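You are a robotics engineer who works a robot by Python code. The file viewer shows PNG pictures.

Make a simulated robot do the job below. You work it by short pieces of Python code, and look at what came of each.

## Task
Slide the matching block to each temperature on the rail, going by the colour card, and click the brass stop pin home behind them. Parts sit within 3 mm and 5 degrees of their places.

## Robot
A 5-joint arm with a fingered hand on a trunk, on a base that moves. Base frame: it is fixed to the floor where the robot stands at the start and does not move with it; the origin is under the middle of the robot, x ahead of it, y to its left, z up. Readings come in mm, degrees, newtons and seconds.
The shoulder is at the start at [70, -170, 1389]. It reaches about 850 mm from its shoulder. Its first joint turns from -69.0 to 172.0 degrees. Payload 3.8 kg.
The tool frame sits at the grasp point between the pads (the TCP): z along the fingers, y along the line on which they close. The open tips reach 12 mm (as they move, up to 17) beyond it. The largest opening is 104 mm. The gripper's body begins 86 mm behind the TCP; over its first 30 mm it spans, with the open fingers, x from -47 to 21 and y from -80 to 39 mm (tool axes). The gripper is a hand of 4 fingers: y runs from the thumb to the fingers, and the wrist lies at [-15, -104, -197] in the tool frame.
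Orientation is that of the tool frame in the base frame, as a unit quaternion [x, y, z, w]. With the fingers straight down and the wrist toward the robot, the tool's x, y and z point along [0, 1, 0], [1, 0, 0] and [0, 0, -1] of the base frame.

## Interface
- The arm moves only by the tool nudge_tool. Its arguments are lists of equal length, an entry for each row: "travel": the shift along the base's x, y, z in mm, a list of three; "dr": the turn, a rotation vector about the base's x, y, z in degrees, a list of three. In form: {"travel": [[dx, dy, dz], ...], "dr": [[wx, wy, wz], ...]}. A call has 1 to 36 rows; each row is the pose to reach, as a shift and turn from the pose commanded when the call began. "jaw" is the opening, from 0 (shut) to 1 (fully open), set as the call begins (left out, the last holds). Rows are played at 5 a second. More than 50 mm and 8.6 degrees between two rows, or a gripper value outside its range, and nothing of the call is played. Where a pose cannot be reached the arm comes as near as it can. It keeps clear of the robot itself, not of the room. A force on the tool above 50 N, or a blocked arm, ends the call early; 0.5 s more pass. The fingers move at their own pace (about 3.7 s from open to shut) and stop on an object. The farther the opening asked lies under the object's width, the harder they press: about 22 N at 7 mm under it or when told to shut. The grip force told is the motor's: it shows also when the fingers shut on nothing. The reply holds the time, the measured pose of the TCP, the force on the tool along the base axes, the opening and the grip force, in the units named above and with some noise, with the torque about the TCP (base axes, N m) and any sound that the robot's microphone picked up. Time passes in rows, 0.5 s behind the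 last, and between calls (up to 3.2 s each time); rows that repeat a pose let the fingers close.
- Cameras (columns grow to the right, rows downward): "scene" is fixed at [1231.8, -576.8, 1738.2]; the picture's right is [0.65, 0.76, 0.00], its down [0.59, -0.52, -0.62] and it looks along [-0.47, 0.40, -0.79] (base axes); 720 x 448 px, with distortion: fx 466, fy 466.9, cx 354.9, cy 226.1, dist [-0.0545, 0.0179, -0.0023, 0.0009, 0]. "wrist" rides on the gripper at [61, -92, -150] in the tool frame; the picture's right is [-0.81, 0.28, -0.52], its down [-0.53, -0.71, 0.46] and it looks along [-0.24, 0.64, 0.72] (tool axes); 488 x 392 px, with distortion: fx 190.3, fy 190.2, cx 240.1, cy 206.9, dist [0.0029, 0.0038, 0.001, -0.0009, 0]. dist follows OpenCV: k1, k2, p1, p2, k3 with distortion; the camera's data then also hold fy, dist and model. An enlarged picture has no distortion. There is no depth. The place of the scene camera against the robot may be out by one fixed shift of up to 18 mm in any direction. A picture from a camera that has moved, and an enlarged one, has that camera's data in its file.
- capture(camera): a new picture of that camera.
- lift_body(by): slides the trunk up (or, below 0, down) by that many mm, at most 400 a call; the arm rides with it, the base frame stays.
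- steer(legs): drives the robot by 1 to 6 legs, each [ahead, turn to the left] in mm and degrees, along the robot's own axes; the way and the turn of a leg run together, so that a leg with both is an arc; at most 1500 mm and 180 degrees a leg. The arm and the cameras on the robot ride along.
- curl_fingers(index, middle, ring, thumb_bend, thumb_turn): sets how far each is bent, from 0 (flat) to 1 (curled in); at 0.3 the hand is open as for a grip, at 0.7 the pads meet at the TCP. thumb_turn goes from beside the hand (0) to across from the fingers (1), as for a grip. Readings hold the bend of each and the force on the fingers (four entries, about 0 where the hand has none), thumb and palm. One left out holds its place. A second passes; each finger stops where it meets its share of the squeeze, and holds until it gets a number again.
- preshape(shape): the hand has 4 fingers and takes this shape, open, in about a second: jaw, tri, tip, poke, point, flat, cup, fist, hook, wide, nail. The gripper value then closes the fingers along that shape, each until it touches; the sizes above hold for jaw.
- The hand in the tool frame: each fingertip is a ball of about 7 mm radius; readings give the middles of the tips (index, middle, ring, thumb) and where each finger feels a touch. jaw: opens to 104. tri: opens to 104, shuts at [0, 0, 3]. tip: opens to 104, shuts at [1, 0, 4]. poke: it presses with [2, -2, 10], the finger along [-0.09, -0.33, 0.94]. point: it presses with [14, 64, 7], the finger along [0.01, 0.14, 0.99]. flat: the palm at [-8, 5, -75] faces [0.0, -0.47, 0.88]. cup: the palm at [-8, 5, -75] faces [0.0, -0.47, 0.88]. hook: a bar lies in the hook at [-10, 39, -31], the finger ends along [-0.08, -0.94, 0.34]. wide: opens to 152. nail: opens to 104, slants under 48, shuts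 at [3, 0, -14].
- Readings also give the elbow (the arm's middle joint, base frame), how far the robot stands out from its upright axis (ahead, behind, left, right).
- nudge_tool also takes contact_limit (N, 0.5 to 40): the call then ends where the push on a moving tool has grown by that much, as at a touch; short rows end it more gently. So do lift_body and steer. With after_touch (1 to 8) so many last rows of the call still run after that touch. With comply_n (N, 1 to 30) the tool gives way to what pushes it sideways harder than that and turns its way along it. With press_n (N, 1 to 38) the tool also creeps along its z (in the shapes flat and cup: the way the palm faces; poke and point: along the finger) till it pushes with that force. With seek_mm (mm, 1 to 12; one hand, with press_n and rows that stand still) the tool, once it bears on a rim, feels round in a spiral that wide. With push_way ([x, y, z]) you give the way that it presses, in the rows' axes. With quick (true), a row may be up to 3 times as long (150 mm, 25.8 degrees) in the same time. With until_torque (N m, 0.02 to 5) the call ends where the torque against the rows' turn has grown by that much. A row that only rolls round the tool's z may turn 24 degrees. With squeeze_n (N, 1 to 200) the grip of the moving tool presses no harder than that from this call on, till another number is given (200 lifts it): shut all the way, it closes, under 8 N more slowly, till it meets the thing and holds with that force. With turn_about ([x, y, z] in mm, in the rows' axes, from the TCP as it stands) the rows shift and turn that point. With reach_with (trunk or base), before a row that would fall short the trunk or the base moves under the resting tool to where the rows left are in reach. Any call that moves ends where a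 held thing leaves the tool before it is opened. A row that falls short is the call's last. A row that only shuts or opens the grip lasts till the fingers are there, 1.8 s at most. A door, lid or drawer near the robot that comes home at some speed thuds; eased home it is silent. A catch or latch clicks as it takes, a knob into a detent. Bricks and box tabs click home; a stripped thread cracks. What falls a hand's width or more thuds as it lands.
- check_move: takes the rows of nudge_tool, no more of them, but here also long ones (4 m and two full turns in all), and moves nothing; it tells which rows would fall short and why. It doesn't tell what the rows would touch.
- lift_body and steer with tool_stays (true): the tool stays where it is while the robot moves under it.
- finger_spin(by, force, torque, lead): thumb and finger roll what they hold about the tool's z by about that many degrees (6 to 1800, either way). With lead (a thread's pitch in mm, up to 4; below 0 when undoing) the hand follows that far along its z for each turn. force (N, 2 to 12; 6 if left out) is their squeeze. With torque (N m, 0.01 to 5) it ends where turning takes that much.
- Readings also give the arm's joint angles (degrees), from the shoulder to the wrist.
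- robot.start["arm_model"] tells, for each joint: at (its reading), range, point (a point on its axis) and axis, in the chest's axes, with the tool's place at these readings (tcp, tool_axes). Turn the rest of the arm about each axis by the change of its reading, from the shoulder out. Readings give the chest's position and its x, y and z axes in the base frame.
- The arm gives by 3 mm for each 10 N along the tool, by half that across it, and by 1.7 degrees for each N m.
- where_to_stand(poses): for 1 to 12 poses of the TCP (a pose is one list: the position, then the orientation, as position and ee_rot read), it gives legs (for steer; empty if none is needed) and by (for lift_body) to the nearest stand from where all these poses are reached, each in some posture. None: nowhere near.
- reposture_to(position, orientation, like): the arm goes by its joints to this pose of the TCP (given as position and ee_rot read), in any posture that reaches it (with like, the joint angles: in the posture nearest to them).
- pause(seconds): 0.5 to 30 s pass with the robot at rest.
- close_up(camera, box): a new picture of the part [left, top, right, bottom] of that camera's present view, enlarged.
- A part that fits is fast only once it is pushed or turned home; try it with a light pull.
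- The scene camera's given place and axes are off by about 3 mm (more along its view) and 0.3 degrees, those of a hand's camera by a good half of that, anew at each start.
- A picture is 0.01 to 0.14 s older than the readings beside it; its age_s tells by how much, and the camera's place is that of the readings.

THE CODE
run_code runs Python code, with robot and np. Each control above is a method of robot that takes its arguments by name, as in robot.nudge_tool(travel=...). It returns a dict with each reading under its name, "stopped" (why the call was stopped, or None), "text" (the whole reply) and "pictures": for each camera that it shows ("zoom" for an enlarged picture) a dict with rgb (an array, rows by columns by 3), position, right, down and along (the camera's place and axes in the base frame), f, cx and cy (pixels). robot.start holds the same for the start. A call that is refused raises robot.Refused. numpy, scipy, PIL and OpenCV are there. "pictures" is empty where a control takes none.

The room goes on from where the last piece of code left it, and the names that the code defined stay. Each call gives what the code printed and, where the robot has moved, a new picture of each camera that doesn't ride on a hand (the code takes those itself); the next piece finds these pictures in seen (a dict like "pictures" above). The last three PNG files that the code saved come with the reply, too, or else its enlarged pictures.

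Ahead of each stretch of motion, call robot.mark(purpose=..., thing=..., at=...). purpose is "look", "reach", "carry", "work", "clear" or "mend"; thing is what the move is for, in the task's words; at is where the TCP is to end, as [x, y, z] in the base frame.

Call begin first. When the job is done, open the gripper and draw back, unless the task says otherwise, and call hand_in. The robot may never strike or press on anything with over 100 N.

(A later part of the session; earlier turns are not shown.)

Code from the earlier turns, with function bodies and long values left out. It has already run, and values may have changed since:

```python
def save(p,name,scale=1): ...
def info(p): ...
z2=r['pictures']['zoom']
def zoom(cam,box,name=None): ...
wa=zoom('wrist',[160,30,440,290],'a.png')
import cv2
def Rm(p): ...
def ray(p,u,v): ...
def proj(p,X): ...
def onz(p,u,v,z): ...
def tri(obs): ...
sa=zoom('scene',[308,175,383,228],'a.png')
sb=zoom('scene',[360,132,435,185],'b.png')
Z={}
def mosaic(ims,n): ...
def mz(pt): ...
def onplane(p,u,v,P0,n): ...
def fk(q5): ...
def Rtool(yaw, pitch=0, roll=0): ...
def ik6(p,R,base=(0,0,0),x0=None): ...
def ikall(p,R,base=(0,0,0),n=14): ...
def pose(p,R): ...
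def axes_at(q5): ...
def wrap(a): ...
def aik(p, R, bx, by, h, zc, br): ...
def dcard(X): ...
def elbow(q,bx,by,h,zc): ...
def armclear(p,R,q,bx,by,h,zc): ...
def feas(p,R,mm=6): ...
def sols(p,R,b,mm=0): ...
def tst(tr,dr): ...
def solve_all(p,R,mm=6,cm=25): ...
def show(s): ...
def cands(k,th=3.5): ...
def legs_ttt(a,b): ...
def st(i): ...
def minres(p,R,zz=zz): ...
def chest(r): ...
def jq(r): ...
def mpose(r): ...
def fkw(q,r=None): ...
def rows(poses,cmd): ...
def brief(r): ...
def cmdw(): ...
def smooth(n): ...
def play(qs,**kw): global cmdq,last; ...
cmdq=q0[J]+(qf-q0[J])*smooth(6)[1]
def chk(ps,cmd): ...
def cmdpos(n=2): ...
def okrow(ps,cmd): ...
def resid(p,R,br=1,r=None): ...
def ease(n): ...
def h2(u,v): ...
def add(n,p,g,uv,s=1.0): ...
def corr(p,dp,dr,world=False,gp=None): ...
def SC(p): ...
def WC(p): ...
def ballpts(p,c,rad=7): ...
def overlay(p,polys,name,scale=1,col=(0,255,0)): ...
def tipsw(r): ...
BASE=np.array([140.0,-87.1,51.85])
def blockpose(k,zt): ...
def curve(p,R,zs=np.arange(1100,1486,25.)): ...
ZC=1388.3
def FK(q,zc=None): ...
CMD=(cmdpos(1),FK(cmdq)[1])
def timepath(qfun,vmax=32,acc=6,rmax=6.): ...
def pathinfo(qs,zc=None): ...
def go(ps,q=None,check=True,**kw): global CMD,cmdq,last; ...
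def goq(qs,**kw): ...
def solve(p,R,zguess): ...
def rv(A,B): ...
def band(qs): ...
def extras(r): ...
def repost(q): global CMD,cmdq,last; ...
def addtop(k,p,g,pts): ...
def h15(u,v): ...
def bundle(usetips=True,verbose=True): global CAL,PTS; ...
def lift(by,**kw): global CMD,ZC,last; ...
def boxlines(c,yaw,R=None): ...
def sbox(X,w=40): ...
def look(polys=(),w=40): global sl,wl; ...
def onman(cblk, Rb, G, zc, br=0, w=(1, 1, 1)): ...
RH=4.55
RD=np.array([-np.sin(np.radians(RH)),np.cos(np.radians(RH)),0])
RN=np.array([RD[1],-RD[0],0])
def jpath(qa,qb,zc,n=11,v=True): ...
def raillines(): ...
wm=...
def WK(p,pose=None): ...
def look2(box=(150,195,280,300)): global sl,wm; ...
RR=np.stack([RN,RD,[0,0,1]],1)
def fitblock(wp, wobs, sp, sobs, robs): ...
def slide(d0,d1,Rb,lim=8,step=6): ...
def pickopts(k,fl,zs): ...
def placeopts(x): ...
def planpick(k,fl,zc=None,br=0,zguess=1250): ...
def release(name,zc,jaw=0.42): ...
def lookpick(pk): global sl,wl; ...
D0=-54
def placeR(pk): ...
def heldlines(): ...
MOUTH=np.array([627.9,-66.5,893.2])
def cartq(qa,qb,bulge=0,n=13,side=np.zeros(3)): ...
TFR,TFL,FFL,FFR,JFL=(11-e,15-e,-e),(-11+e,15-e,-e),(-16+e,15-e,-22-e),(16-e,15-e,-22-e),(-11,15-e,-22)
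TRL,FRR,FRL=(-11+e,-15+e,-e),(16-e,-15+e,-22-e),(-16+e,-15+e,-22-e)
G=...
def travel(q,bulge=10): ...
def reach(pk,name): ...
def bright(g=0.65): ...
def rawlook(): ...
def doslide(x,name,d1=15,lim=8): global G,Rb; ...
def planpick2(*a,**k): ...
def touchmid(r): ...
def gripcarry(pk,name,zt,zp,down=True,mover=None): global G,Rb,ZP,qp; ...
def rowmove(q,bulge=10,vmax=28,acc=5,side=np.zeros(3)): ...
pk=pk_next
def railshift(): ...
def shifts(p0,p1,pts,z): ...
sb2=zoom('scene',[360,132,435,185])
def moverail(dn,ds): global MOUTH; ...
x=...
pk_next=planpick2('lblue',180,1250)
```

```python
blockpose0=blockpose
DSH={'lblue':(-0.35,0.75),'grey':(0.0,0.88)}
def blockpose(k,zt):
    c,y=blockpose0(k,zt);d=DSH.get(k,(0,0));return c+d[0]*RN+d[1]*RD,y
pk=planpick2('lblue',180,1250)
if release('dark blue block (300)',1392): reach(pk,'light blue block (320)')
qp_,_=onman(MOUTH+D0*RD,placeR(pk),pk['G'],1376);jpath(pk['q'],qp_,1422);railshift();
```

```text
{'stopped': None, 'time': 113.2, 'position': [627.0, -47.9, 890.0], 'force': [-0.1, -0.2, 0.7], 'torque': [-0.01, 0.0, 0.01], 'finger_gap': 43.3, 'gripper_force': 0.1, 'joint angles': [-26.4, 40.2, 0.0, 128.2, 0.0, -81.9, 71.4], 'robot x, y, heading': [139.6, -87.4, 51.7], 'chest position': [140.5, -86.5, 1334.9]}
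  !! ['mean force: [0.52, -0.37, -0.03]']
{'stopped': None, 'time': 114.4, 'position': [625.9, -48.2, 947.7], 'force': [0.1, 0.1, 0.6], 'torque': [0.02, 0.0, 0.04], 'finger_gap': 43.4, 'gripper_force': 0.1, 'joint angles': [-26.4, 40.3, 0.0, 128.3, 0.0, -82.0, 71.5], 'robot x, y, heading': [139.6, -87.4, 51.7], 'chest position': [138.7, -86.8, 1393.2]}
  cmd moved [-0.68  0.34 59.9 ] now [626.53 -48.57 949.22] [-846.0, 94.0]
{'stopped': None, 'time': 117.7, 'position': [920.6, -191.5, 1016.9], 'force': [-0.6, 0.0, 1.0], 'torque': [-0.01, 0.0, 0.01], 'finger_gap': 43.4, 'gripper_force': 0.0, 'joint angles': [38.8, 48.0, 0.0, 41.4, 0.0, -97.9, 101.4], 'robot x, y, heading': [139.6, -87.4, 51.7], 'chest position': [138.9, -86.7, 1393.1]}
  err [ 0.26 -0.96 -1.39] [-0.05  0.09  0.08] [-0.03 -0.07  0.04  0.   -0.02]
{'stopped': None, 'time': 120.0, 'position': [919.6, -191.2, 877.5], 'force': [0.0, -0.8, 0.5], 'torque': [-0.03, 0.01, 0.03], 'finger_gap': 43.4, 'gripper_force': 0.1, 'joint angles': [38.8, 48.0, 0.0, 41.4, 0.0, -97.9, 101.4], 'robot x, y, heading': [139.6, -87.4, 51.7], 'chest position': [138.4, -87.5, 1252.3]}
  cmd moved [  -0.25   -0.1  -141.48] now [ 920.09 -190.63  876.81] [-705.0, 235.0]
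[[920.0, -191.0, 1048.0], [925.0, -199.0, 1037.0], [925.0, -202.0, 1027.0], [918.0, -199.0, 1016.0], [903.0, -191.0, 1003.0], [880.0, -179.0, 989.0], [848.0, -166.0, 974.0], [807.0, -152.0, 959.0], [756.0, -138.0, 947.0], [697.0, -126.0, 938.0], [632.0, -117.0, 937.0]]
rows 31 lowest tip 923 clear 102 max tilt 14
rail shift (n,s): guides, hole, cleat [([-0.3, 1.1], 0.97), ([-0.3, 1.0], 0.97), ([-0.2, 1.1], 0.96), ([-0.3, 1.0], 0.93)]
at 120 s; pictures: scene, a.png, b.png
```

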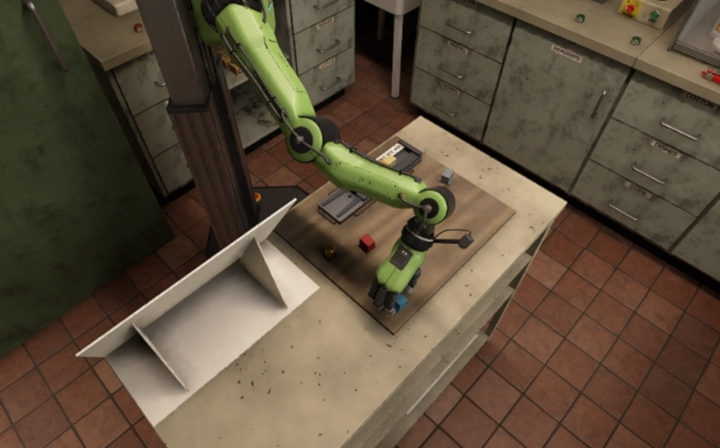

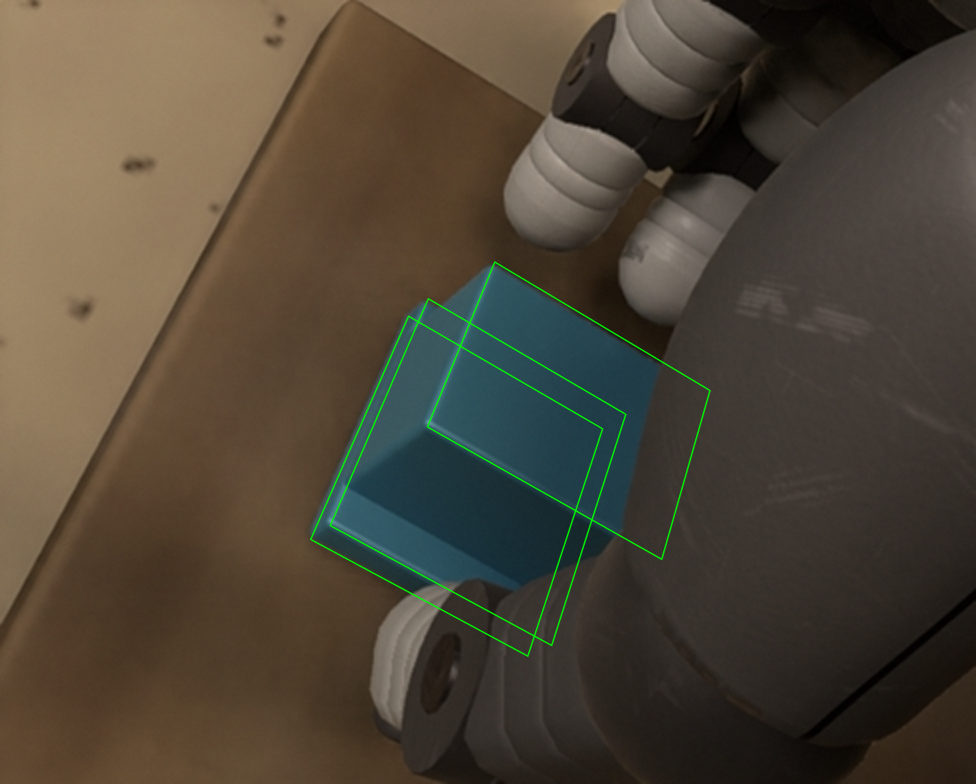

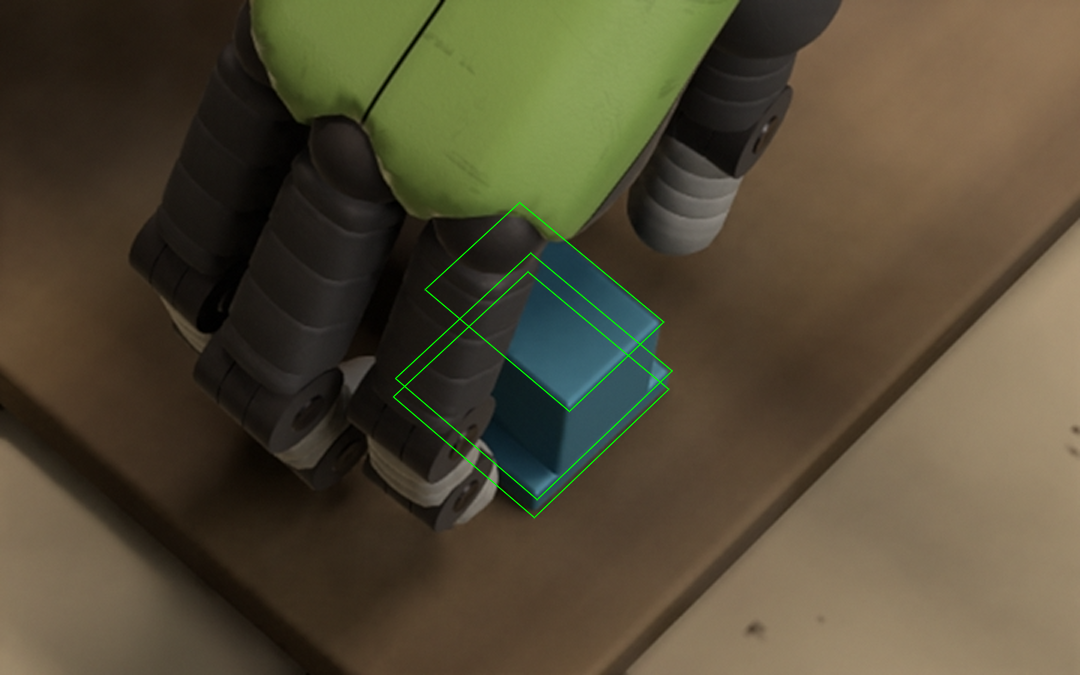

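```python
moverail(-0.1,0.33)
def safemove(q):
    qs=timepath(cartq(cmdq,q,10),vmax=28,acc=5)
    if min(FK(a)[0][2] for a in qs)<928 or min(float(armclear(*FK(a),a,*BASE,ZC)) for a in qs)<50: print('path unsafe');return False
    return rowmove(q)
gripcarry(pk,'light blue block (320)',1422,1376,mover=safemove)
```

```text
{'stopped': None, 'time': 121.3, 'position': [918.7, -189.8, 875.9], 'force': [-0.8, 1.7, 0.2], 'torque': [0.0, -0.01, -0.02], 'finger_gap': 17.9, 'gripper_force': 14.1, 'joint angles': [38.7, 47.9, 0.0, 41.4, 0.0, -97.7, 101.4], 'robot x, y, heading': [139.6, -87.4, 51.7], 'chest position': [138.5, -87.4, 1252.3]}
  !! ['mean force: [-0.07, -0.45, 0.35]', 'touch: [[6.6, 9.7, 3.8], [-10.7, 9.3, 4.7], -, [-0.1, -12.1, 2.0]]']
[8.2, 3.6, 0.1, 0.0, 11.8, 0.0]
G [-1.72 -1.7  -2.85]
{'stopped': None, 'time': 123.9, 'position': [919.1, -190.5, 1047.1], 'force': [0.9, -0.9, -2.4], 'torque': [0.0, -0.02, -0.02], 'finger_gap': 16.9, 'gripper_force': 13.9, 'joint angles': [38.6, 47.9, 0.0, 41.4, 0.0, -97.8, 101.5], 'robot x, y, heading': [139.6, -87.4, 51.7], 'chest position': [140.9, -86.8, 1423.9]}
  !! ['touch: [[7.3, 10.3, 3.3], [-11.0, 9.4, 4.3], -, [0.8, -11.9, 1.7]]']
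  cmd moved [  0.03   0.03 171.17] now [ 920.12 -190.61 1047.98] [-876.0, 64.0]
rows 21 lowest tip 924 clear 118 max tilt 10
[[918.0, -189.0, 1047.0], [899.0, -175.0, 1039.0], [852.0, -152.0, 1023.0], [788.0, -135.0, 1002.0], [728.0, -129.0, 980.0], [677.0, -126.0, 959.0], [642.0, -120.0, 942.0]]
{'stopped': None, 'time': 128.5, 'position': [632.7, -117.5, 937.1], 'force': [0.1, 0.0, -2.2], 'torque': [0.0, -0.02, 0.01], 'finger_gap': 16.9, 'gripper_force': 14.1, 'joint angles': [-42.7, 54.2, 0.0, 121.3, 0.0, -62.1, 90.8], 'robot x, y, heading': [139.6, -87.4, 51.7], 'chest position': [138.9, -86.7, 1422.8]}
  !! ['touch: [[7.3, 10.4, 4.1], [-11.2, 9.8, 4.3], -, [1.6, -12.3, 1.5]]']
{'stopped': None, 'time': 129.6, 'position': [632.4, -117.1, 892.0], 'force': [0.7, -0.1, -0.9], 'torque': [0.0, -0.02, -0.02], 'finger_gap': 16.9, 'gripper_force': 14.3, 'joint angles': [-42.7, 54.3, 0.0, 121.5, 0.0, -62.3, 90.9], 'robot x, y, heading': [139.6, -87.4, 51.7], 'chest position': [139.3, -86.3, 1377.0]}
  !! ['touch: [[7.3, 9.8, 3.6], [-11.2, 10.5, 3.9], -, [0.7, -12.4, 2.2]]']
  cmd moved [ -0.35  -0.06 -45.25] now [ 632.79 -117.37  891.67] [-830.0, 110.0]
at 130 s; pictures: scene, a.png, b.png
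```

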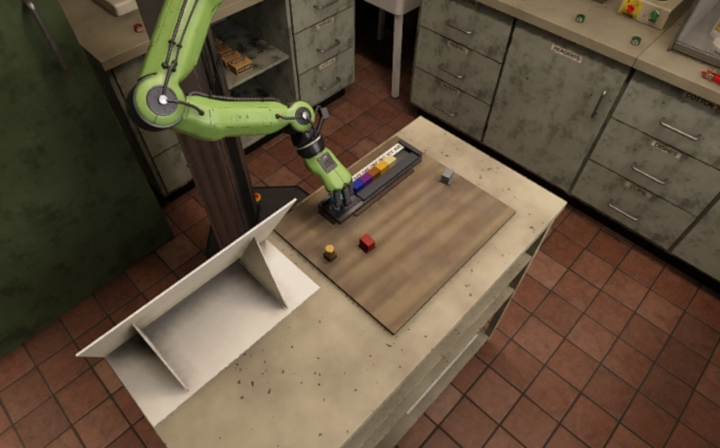

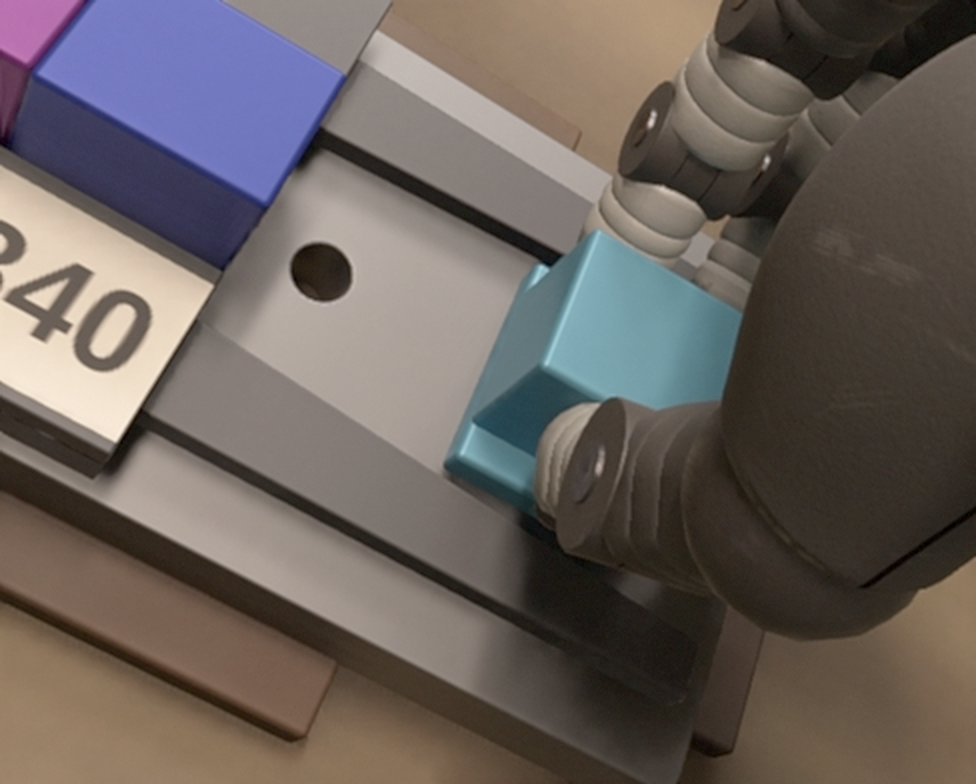

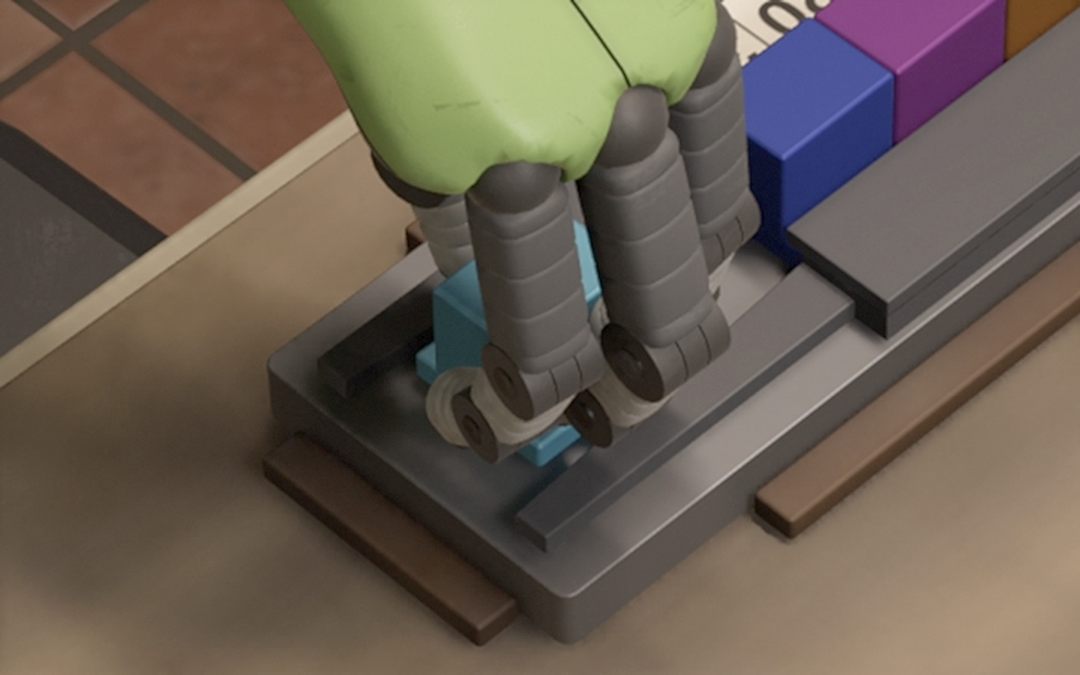

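```python
x=fitblock(wm,[(TFR,(597,230)),(TFL,(544,366)),(FFL,(457,458)),(FFR,(541,263)),(JFL,(473,421))],sl,[(TRL,(433,291)),(FRR,(540,449)),(FRL,(416,354))],[('hole',(321.5,272)),('lipLi',(224,270))])
print('offset from model',RR.T@x[:3],G+CMD[1].T@x[:3])
MOUTH=MOUTH+0.3*RN
if np.abs(x[:3]).max()<2.2 and np.abs(x[3:6]).max()<3: doslide(x,'light blue block (320)',lim=7)
DSH['grey']=(-0.05,1.2)
pk_next=planpick2('grey',0,1330);print(pk_next)
po=placeopts(pk_next['x']);print(po);jpath(cmdq,pk_next['q'],1425)
```

```text
top (n,s,z) [ -0.58 -52.12   1.16] foot [ -0.96 -52.13   1.17] rot [-0.01  0.78  0.89] cam [-0.37  1.09 -0.47] rms 0.7384907286363092
offset from model [-0.04  1.84 -0.21] [ 0.12 -1.72 -2.58]
max lean [0.91 0.11 0.09]
{'stopped': None, 'time': 132.8, 'position': [628.5, -51.9, 891.1], 'force': [-0.2, -3.4, -0.5], 'torque': [-0.01, -0.08, -0.01], 'finger_gap': 15.8, 'gripper_force': 13.9, 'joint angles': [-27.2, 37.6, 0.0, 120.8, 0.0, -73.2, 71.3], 'robot x, y, heading': [139.6, -87.4, 51.7], 'chest position': [139.0, -87.7, 1377.9]}
  !! ['touch: [[7.5, 9.3, 3.6], [-10.2, 9.7, 4.0], -, [0.2, -12.8, 3.6]]']
[7.8, 3.8, 0.1, 0.0, 12.6, 0.0]
{'k': 'grey', 'c': array([740.62, 158.91, 878.6 ]), 'yaw': np.float64(18.16503199732733), 'q': array([ 15.96,  17.7 ,  89.13, -73.55,  34.28]), 'zc': 1330.8, 'x': array([ 1.02,  2.63, -0.23]), 'G': array([-2.26, -0.15, -2.76]), 'p': array([739.97, 161.21, 876.74])}
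(np.float64(0.972357958186173), 1380, array(23.2), array([-42.08,  53.24, 120.59, -61.39,  90.76]))
[[628.0, -50.0, 939.0], [645.0, -36.0, 936.0], [660.0, -19.0, 935.0], [674.0, -2.0, 935.0], [687.0, 17.0, 935.0], [698.0, 38.0, 937.0], [709.0, 60.0, 941.0], [719.0, 84.0, 945.0], [727.0, 108.0, 952.0], [734.0, 134.0, 961.0], [740.0, 161.0, 971.0]]
rows 31 lowest tip 922 clear 178 max tilt 3
at 133 s; pictures: scene, a.png, b.png
```

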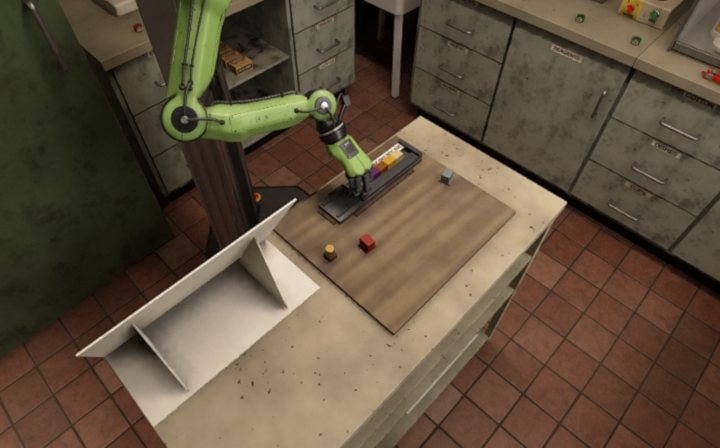

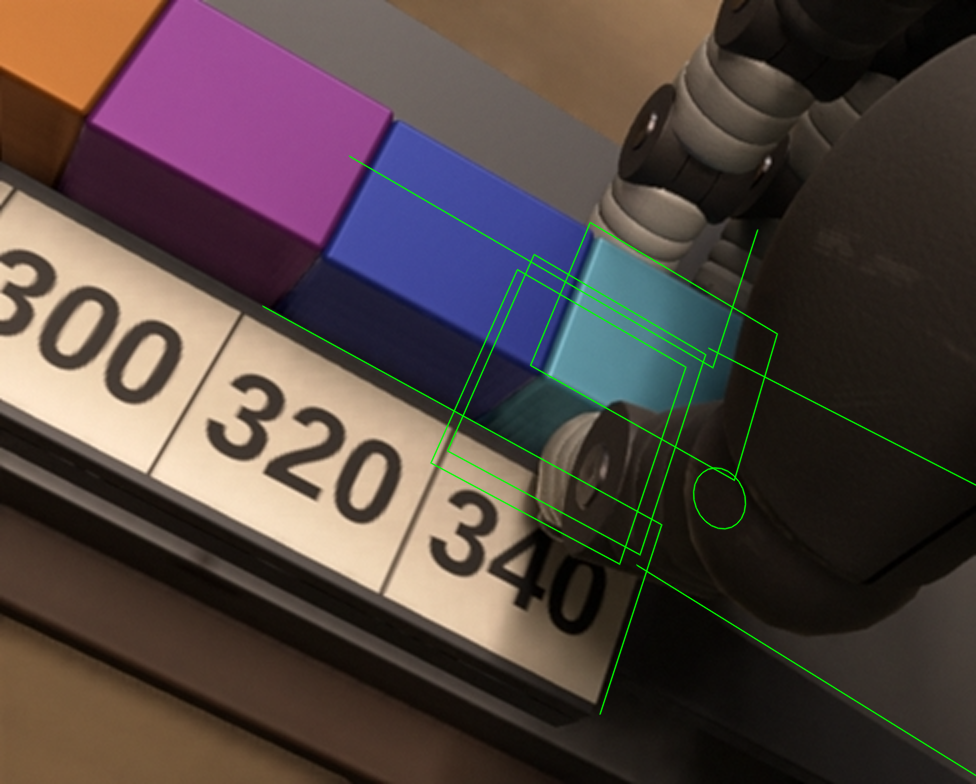

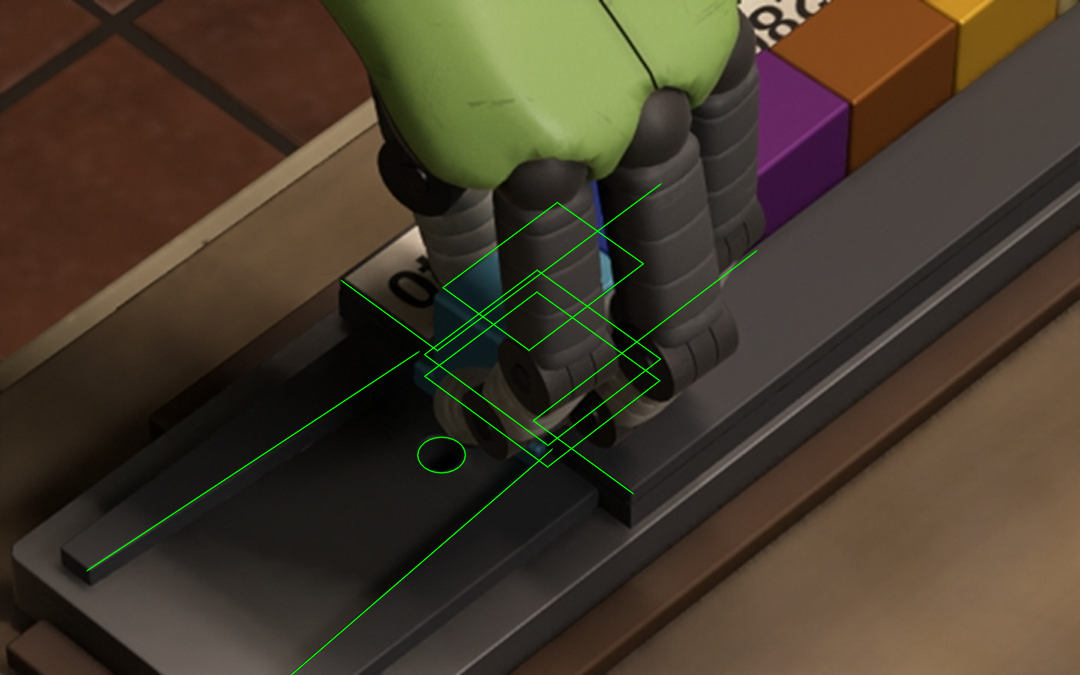

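```python
pk=pk_next
if release('light blue block (320)',1425): reach(pk,'grey block (340)')
railshift();
```

```text
{'stopped': None, 'time': 134.3, 'position': [628.9, -51.2, 891.4], 'force': [-0.3, 0.4, 0.0], 'torque': [0.01, 0.01, -0.02], 'finger_gap': 43.6, 'gripper_force': 0.1, 'joint angles': [-27.0, 37.4, 0.0, 120.7, 0.0, -73.2, 71.2], 'robot x, y, heading': [139.6, -87.3, 51.7], 'chest position': [139.0, -87.2, 1377.9]}
  !! ['mean force: [-0.13, -0.69, -0.42]']
{'stopped': None, 'time': 135.4, 'position': [628.4, -50.8, 939.5], 'force': [-0.6, -0.6, 0.7], 'torque': [0.01, -0.02, 0.02], 'finger_gap': 43.9, 'gripper_force': 0.0, 'joint angles': [-27.1, 37.5, 0.0, 120.7, 0.0, -73.1, 71.2], 'robot x, y, heading': [139.6, -87.4, 51.7], 'chest position': [140.8, -88.1, 1424.8]}
  cmd moved [ 0.48 -1.06 48.84] now [628.97 -51.41 939.45] [-878.0, 62.0]
{'stopped': None, 'time': 137.6, 'position': [740.6, 162.2, 970.6], 'force': [-0.8, -0.7, 0.2], 'torque': [0.0, 0.01, -0.04], 'finger_gap': 43.9, 'gripper_force': 0.0, 'joint angles': [16.3, 17.7, 0.0, 88.9, 0.0, -73.8, 34.1], 'robot x, y, heading': [139.6, -87.4, 51.7], 'chest position': [140.6, -88.0, 1424.8]}
  err [ 0.63  0.99 -0.9 ] [-0.27  0.08  0.01] [ 0.34 -0.   -0.23 -0.25 -0.18]
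{'stopped': None, 'time': 139.3, 'position': [740.5, 160.5, 877.2], 'force': [-0.2, -0.7, -1.2], 'torque': [0.01, -0.02, -0.02], 'finger_gap': 43.9, 'gripper_force': 0.1, 'joint angles': [16.1, 17.7, 0.0, 89.0, 0.0, -73.7, 34.3], 'robot x, y, heading': [139.6, -87.4, 51.7], 'chest position': [140.2, -87.2, 1329.5]}
  cmd moved [  0.01  -0.22 -94.85] now [739.97 160.99 876.66] [-783.0, 157.0]
rail shift (n,s): guides, hole, cleat [([-0.2, 1.2], 0.98), ([-0.2, 1.1], 0.98), ([-0.2, 1.1], 0.92), ([-0.3, 1.0], 0.95)]
at 139 s; pictures: scene, a.png, b.png
```

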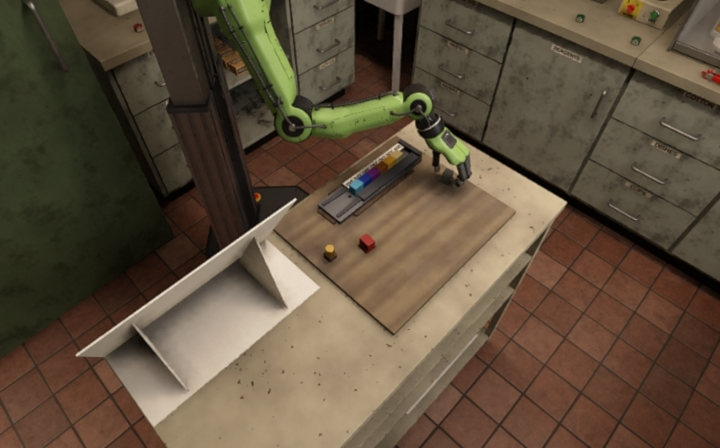

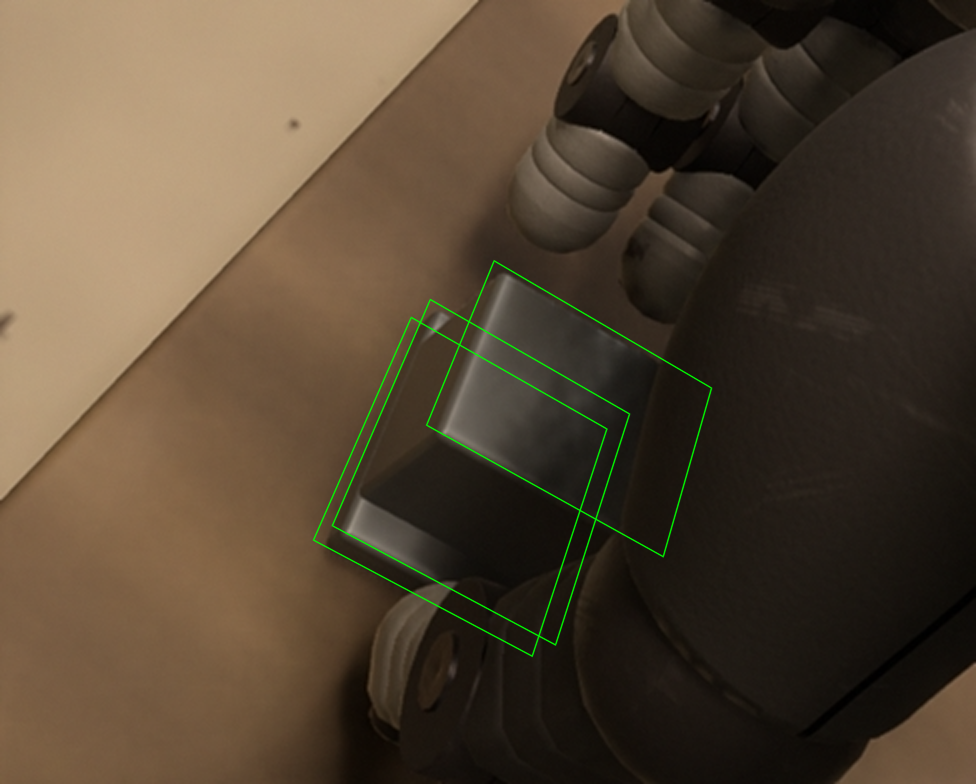

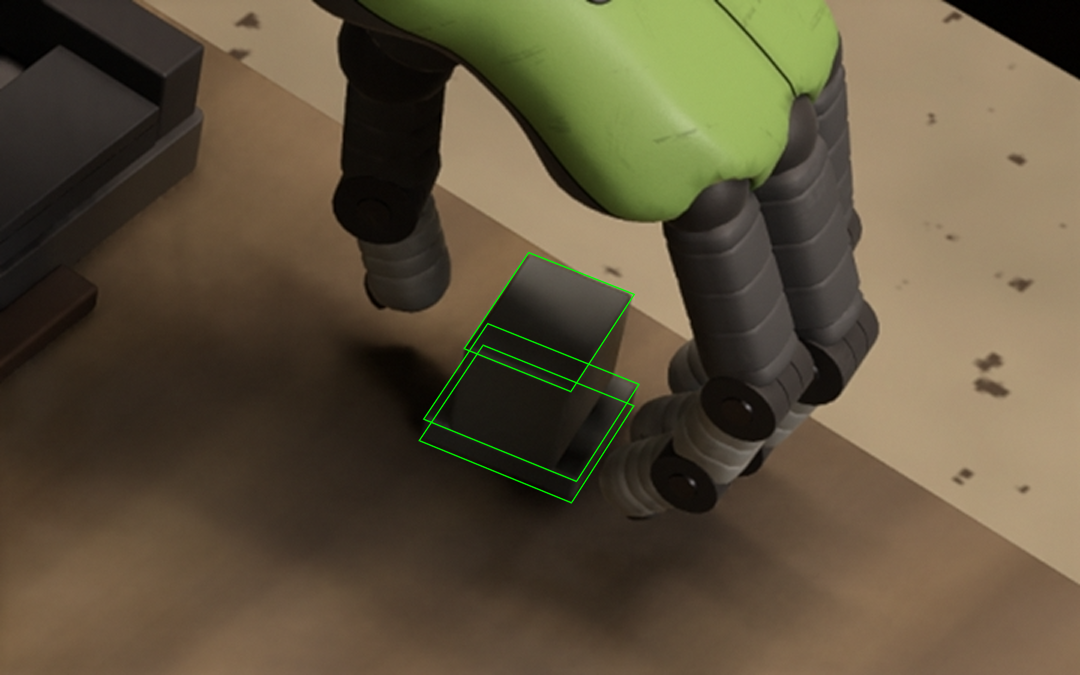

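```python
gripcarry(pk,'grey block (340)',1426,1378,mover=lambda q:rowmove(q,10,side=np.array([18.,-6,0])))
```

```text
{'stopped': None, 'time': 140.6, 'position': [740.9, 160.6, 876.8], 'force': [-0.5, 0.6, -0.3], 'torque': [0.01, -0.01, 0.0], 'finger_gap': 17.3, 'gripper_force': 13.2, 'joint angles': [16.1, 17.7, 0.0, 88.9, 0.0, -73.6, 34.2], 'robot x, y, heading': [139.6, -87.4, 51.7], 'chest position': [140.6, -87.2, 1329.5]}
  !! ['mean force: [0.12, -0.08, 0.21]', 'touch: [[5.5, 10.4, 4.3], [-11.3, 10.4, 4.0], -, [0.4, -11.5, 2.4]]']
[8.1, 4.3, 0.0, 0.0, 12.1, 0.0]
G [-1.59 -0.95 -3.04]
{'stopped': None, 'time': 142.3, 'position': [741.2, 160.5, 970.5], 'force': [0.1, 0.2, -0.8], 'torque': [0.02, -0.04, 0.01], 'finger_gap': 16.5, 'gripper_force': 14.0, 'joint angles': [16.0, 17.6, 0.0, 88.8, 0.0, -73.4, 34.3], 'robot x, y, heading': [139.6, -87.4, 51.7], 'chest position': [140.2, -86.4, 1427.6]}
  !! ['touch: [[5.8, 10.0, 4.7], [-10.9, 9.5, 4.6], -, [1.7, -11.7, 1.7]]']
  cmd moved [-0.09  0.13 95.37] now [739.89 161.12 972.02] [-879.0, 61.0]
rows 16 lowest tip 925 clear 127 max tilt 4
[[739.0, 157.0, 972.0], [731.0, 115.0, 972.0], [708.0, 41.0, 967.0], [677.0, -32.0, 957.0], [647.0, -93.0, 945.0], [633.0, -117.0, 939.0]]
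{'stopped': None, 'time': 145.9, 'position': [633.3, -116.0, 937.8], 'force': [-0.2, 0.0, -1.7], 'torque': [0.02, 0.0, 0.03], 'finger_gap': 16.5, 'gripper_force': 14.2, 'joint angles': [-43.2, 54.8, 0.0, 120.9, 0.0, -60.7, 92.3], 'robot x, y, heading': [139.6, -87.4, 51.7], 'chest position': [139.8, -86.7, 1427.6]}
  !! ['touch: [[6.4, 9.9, 3.8], [-11.6, 9.7, 3.4], -, [0.8, -11.6, 2.4]]']
{'stopped': None, 'time': 147.1, 'position': [631.9, -117.8, 890.8], 'force': [0.2, -0.5, -1.8], 'torque': [-0.01, -0.02, 0.0], 'finger_gap': 16.5, 'gripper_force': 14.1, 'joint angles': [-43.3, 54.9, 0.0, 121.1, 0.0, -60.8, 92.4], 'robot x, y, heading': [139.6, -87.4, 51.7], 'chest position': [139.7, -85.8, 1378.0]}
  !! ['touch: [[5.7, 10.3, 3.4], [-11.4, 9.8, 3.7], -, [0.9, -12.0, 2.4]]']
  cmd moved [  0.36  -0.03 -46.95] now [ 633.17 -117.42  891.91] [-830.0, 110.0]
at 147 s; pictures: scene, a.png, b.png
```

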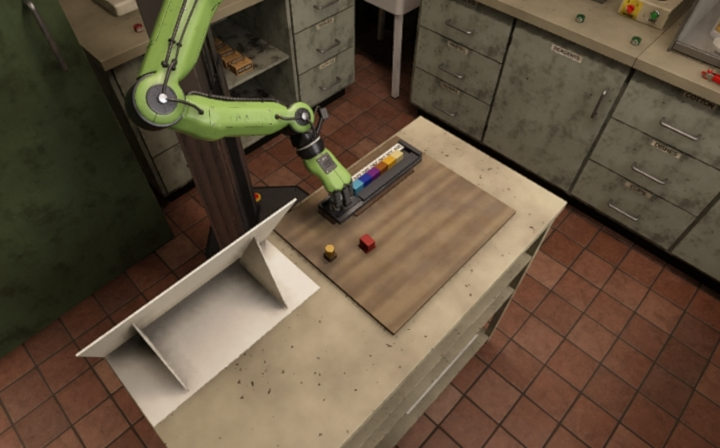

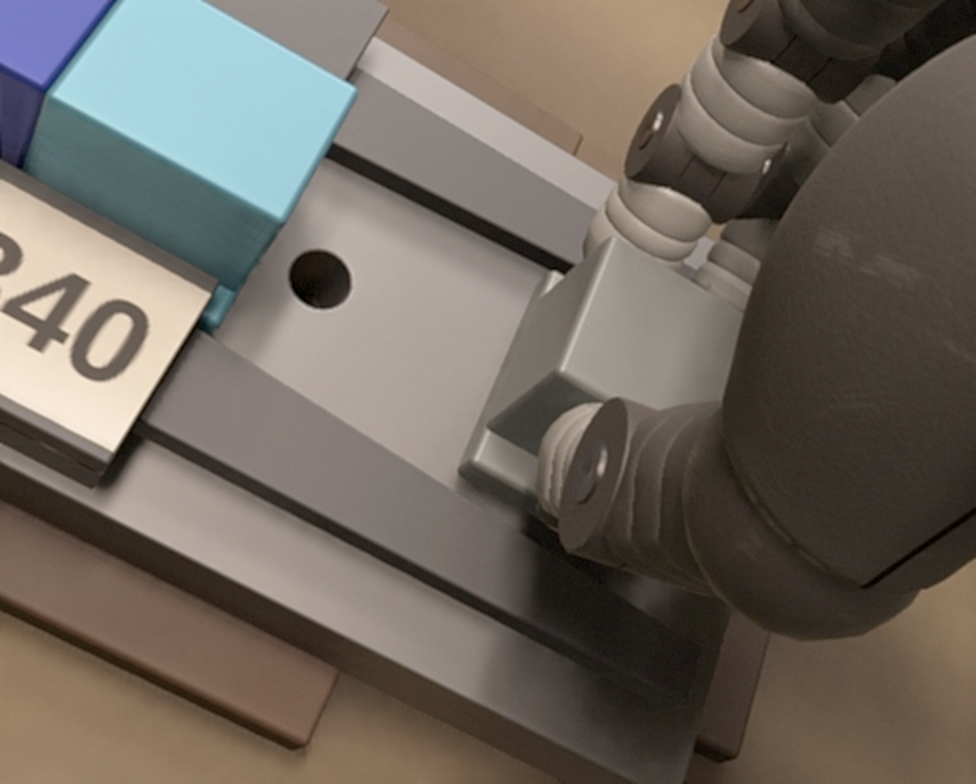

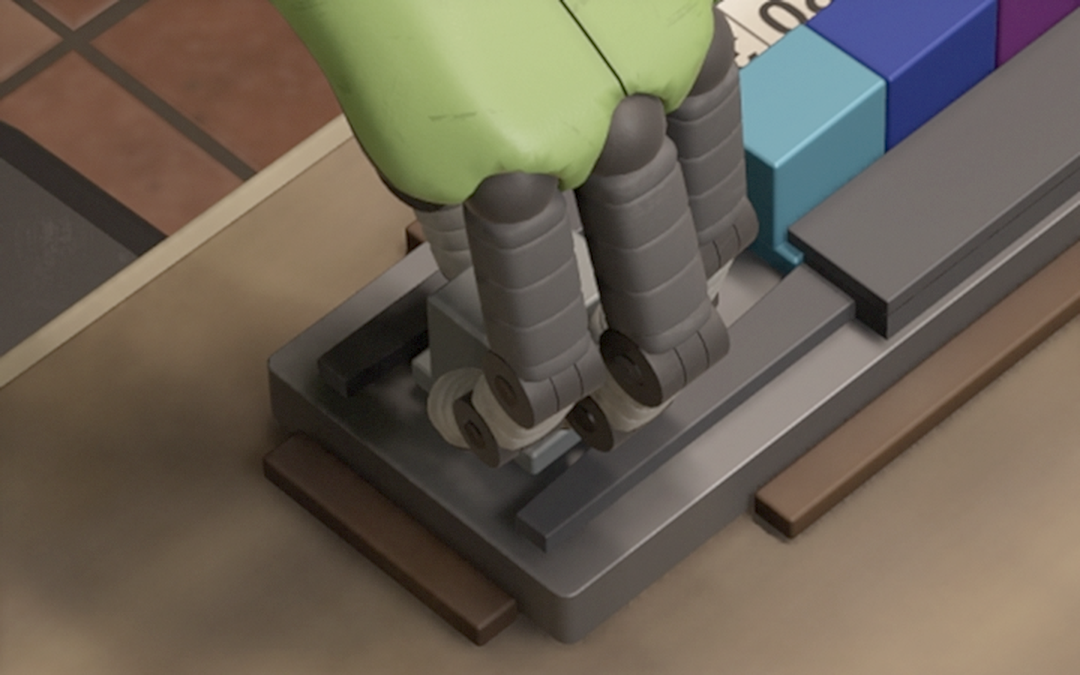

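```python
x=fitblock(wm,[(TFR,(611,237)),(TFL,(560,371)),(FFL,(471,464)),(FFR,(555,270)),(JFL,(487,428))],sl,[(TRL,(427,297)),(FRR,(534,457)),(FRL,(413,361))],[('hole',(320.5,279.5)),('lipLi',(219,280))])
print('offset from model',RR.T@x[:3],G+CMD[1].T@x[:3])
if np.abs(x[:3]).max()<2.2 and np.abs(x[3:6]).max()<3: doslide(x,'grey block (340)',d1=18.3,lim=8)
se=zoom('scene',[360,132,435,185]);overlay(SC(se),[boxlines(MOUTH+(15+30*i)*RD+[0,0,.4],RH)[0] for i in range(7)],'c.png',1.5)
```

```text
top (n,s,z) [  0.13 -54.29   1.63] foot [ -0.53 -53.94   1.64] rot [0.73 1.34 0.46] cam [ 0.15  1.16 -0.41] rms 0.6975452155520901
offset from model [-0.17 -0.32 -0.15] [-1.91 -1.12 -2.9 ]
max lean [0.68 0.15 0.11]
{'stopped': None, 'time': 150.4, 'position': [626.6, -47.0, 891.1], 'force': [0.9, -3.6, -2.2], 'torque': [0.0, -0.03, 0.0], 'finger_gap': 16.5, 'gripper_force': 13.7, 'joint angles': [-26.8, 36.8, 0.0, 120.5, 0.0, -72.2, 71.0], 'robot x, y, heading': [139.6, -87.4, 51.7], 'chest position': [140.3, -89.1, 1377.8]}
  !! ['touch: [[5.9, 9.2, 4.4], [-11.2, 10.2, 4.0], -, [0.4, -12.1, 1.2]]']
[8.2, 4.8, 0.1, 0.0, 12.2, 0.0]
at 150 s; pictures: scene, a.png, b.png, c.png
```

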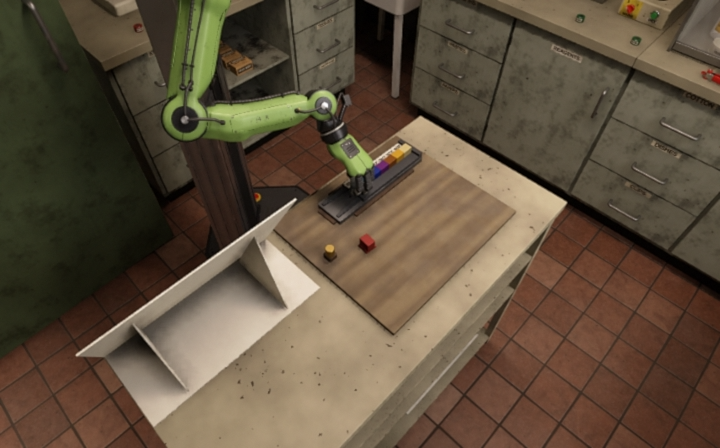

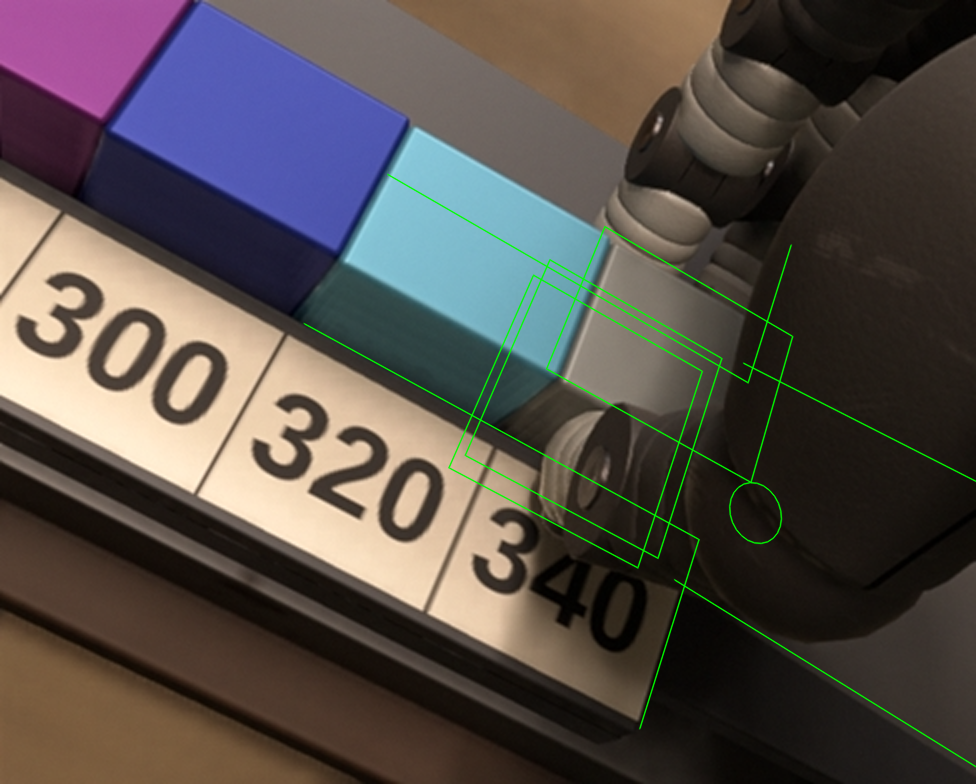

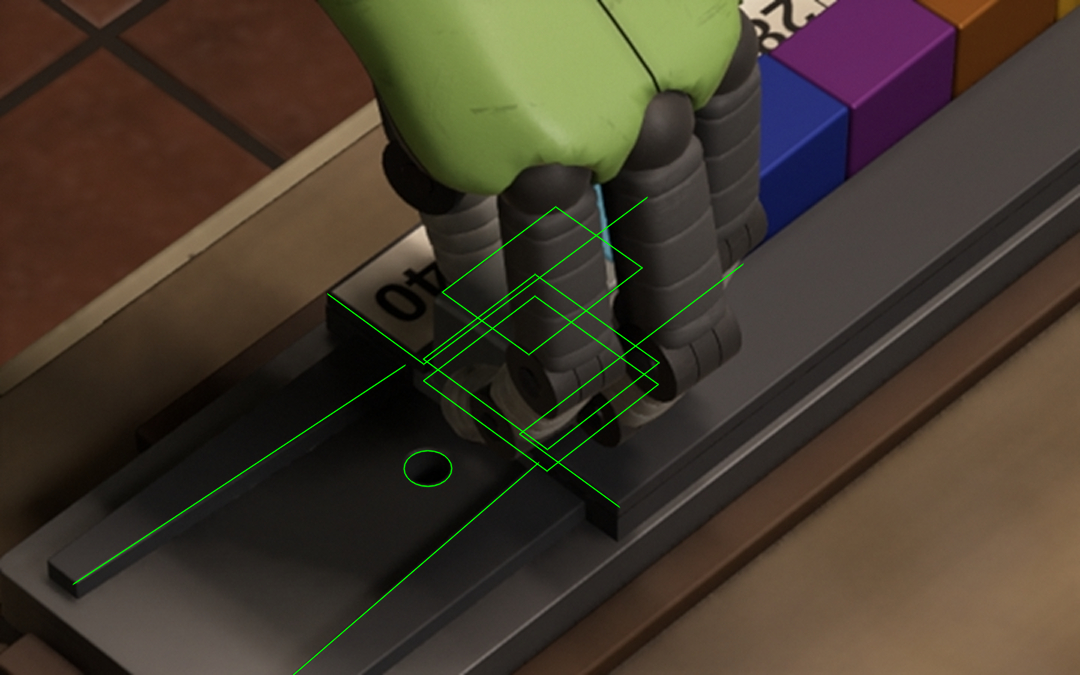

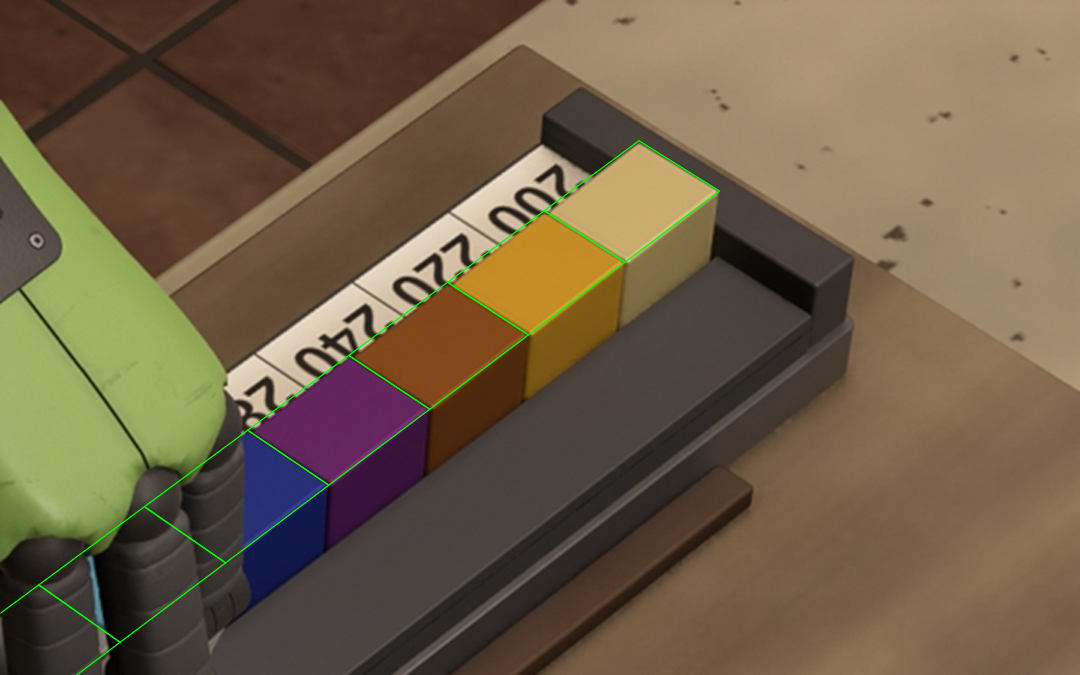

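```python
a=zoom('scene',[392,138,428,161]);save(a,'a.png',1.5)
zp2=zoom('scene',[329-32,253-20,329+32,253+20]);print(shifts(Z['pin'],zp2,[(366,215),(320,170),(412,170),(370,300)],880))
def circ(c,r,R=np.eye(3)): t=np.linspace(0,2*np.pi,49);return c+np.c_[r*np.cos(t),r*np.sin(t),0*t]@R.T
PIN=PTS['pin']+[-0.35,1.0,0]
overlay(SC(zp2),[circ(PIN-[0,0,1],10),circ(PIN-[0,0,22],10)],'b.png',1.5)
print('holder corner bottom',onz(SC(Z['pin']),371,337,850.3))
Pc=onz(SC(Z['pin']),371,337,850.3);print('holder top',onplane(SC(Z['pin']),370,301,Pc,np.array([.76,-.65,0])))
print('card',tri([(SC(z2),137,147),(WC(wa),184,9)]),onz(WC(wa),48,259,840))
for yaw in (-40,-30,-20,-10,0): print(yaw,sols(PIN-[0,0,2.5],Rtool(yaw),BASE))
for yaw in (-5,0,4.5,10): print('hole',yaw,sols(PTS['hole']+[0,0,20],Rtool(yaw),BASE))
```

```text
[[ 2.6  -4.4  -0.4   1.1   0.95]
 [ 2.8  -4.4  -0.39  1.13  0.98]
 [ 2.6  -4.4  -0.41  1.11  0.98]
 [ 2.6  -4.4  -0.39  1.07  0.92]]
holder corner bottom [ 741.75 -232.77  850.3 ]
holder top [ 741.97 -232.51  863.29]
card (array([ 733.09, -291.31, 1105.62]), [0.4, 0.4]) [ 583.22 -305.83  840.  ]
-40 []
-30 []
-20 []
-10 []
0 [(1378, array([-60.,  80., 102., -41., 124.]), 21)]
hole -5 [(1335, array([-29.,  43., 128., -85.,  83.]), 139)]
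hole 0 [(1346, array([-31.,  44., 126., -79.,  81.]), 139)]
hole 4.5 [(1356, array([-32.,  44., 125., -74.,  78.]), 139)]
hole 10 [(1371, array([-34.,  44., 122., -67.,  74.]), 138)]
at 150 s; pictures: a.png, b.png
```

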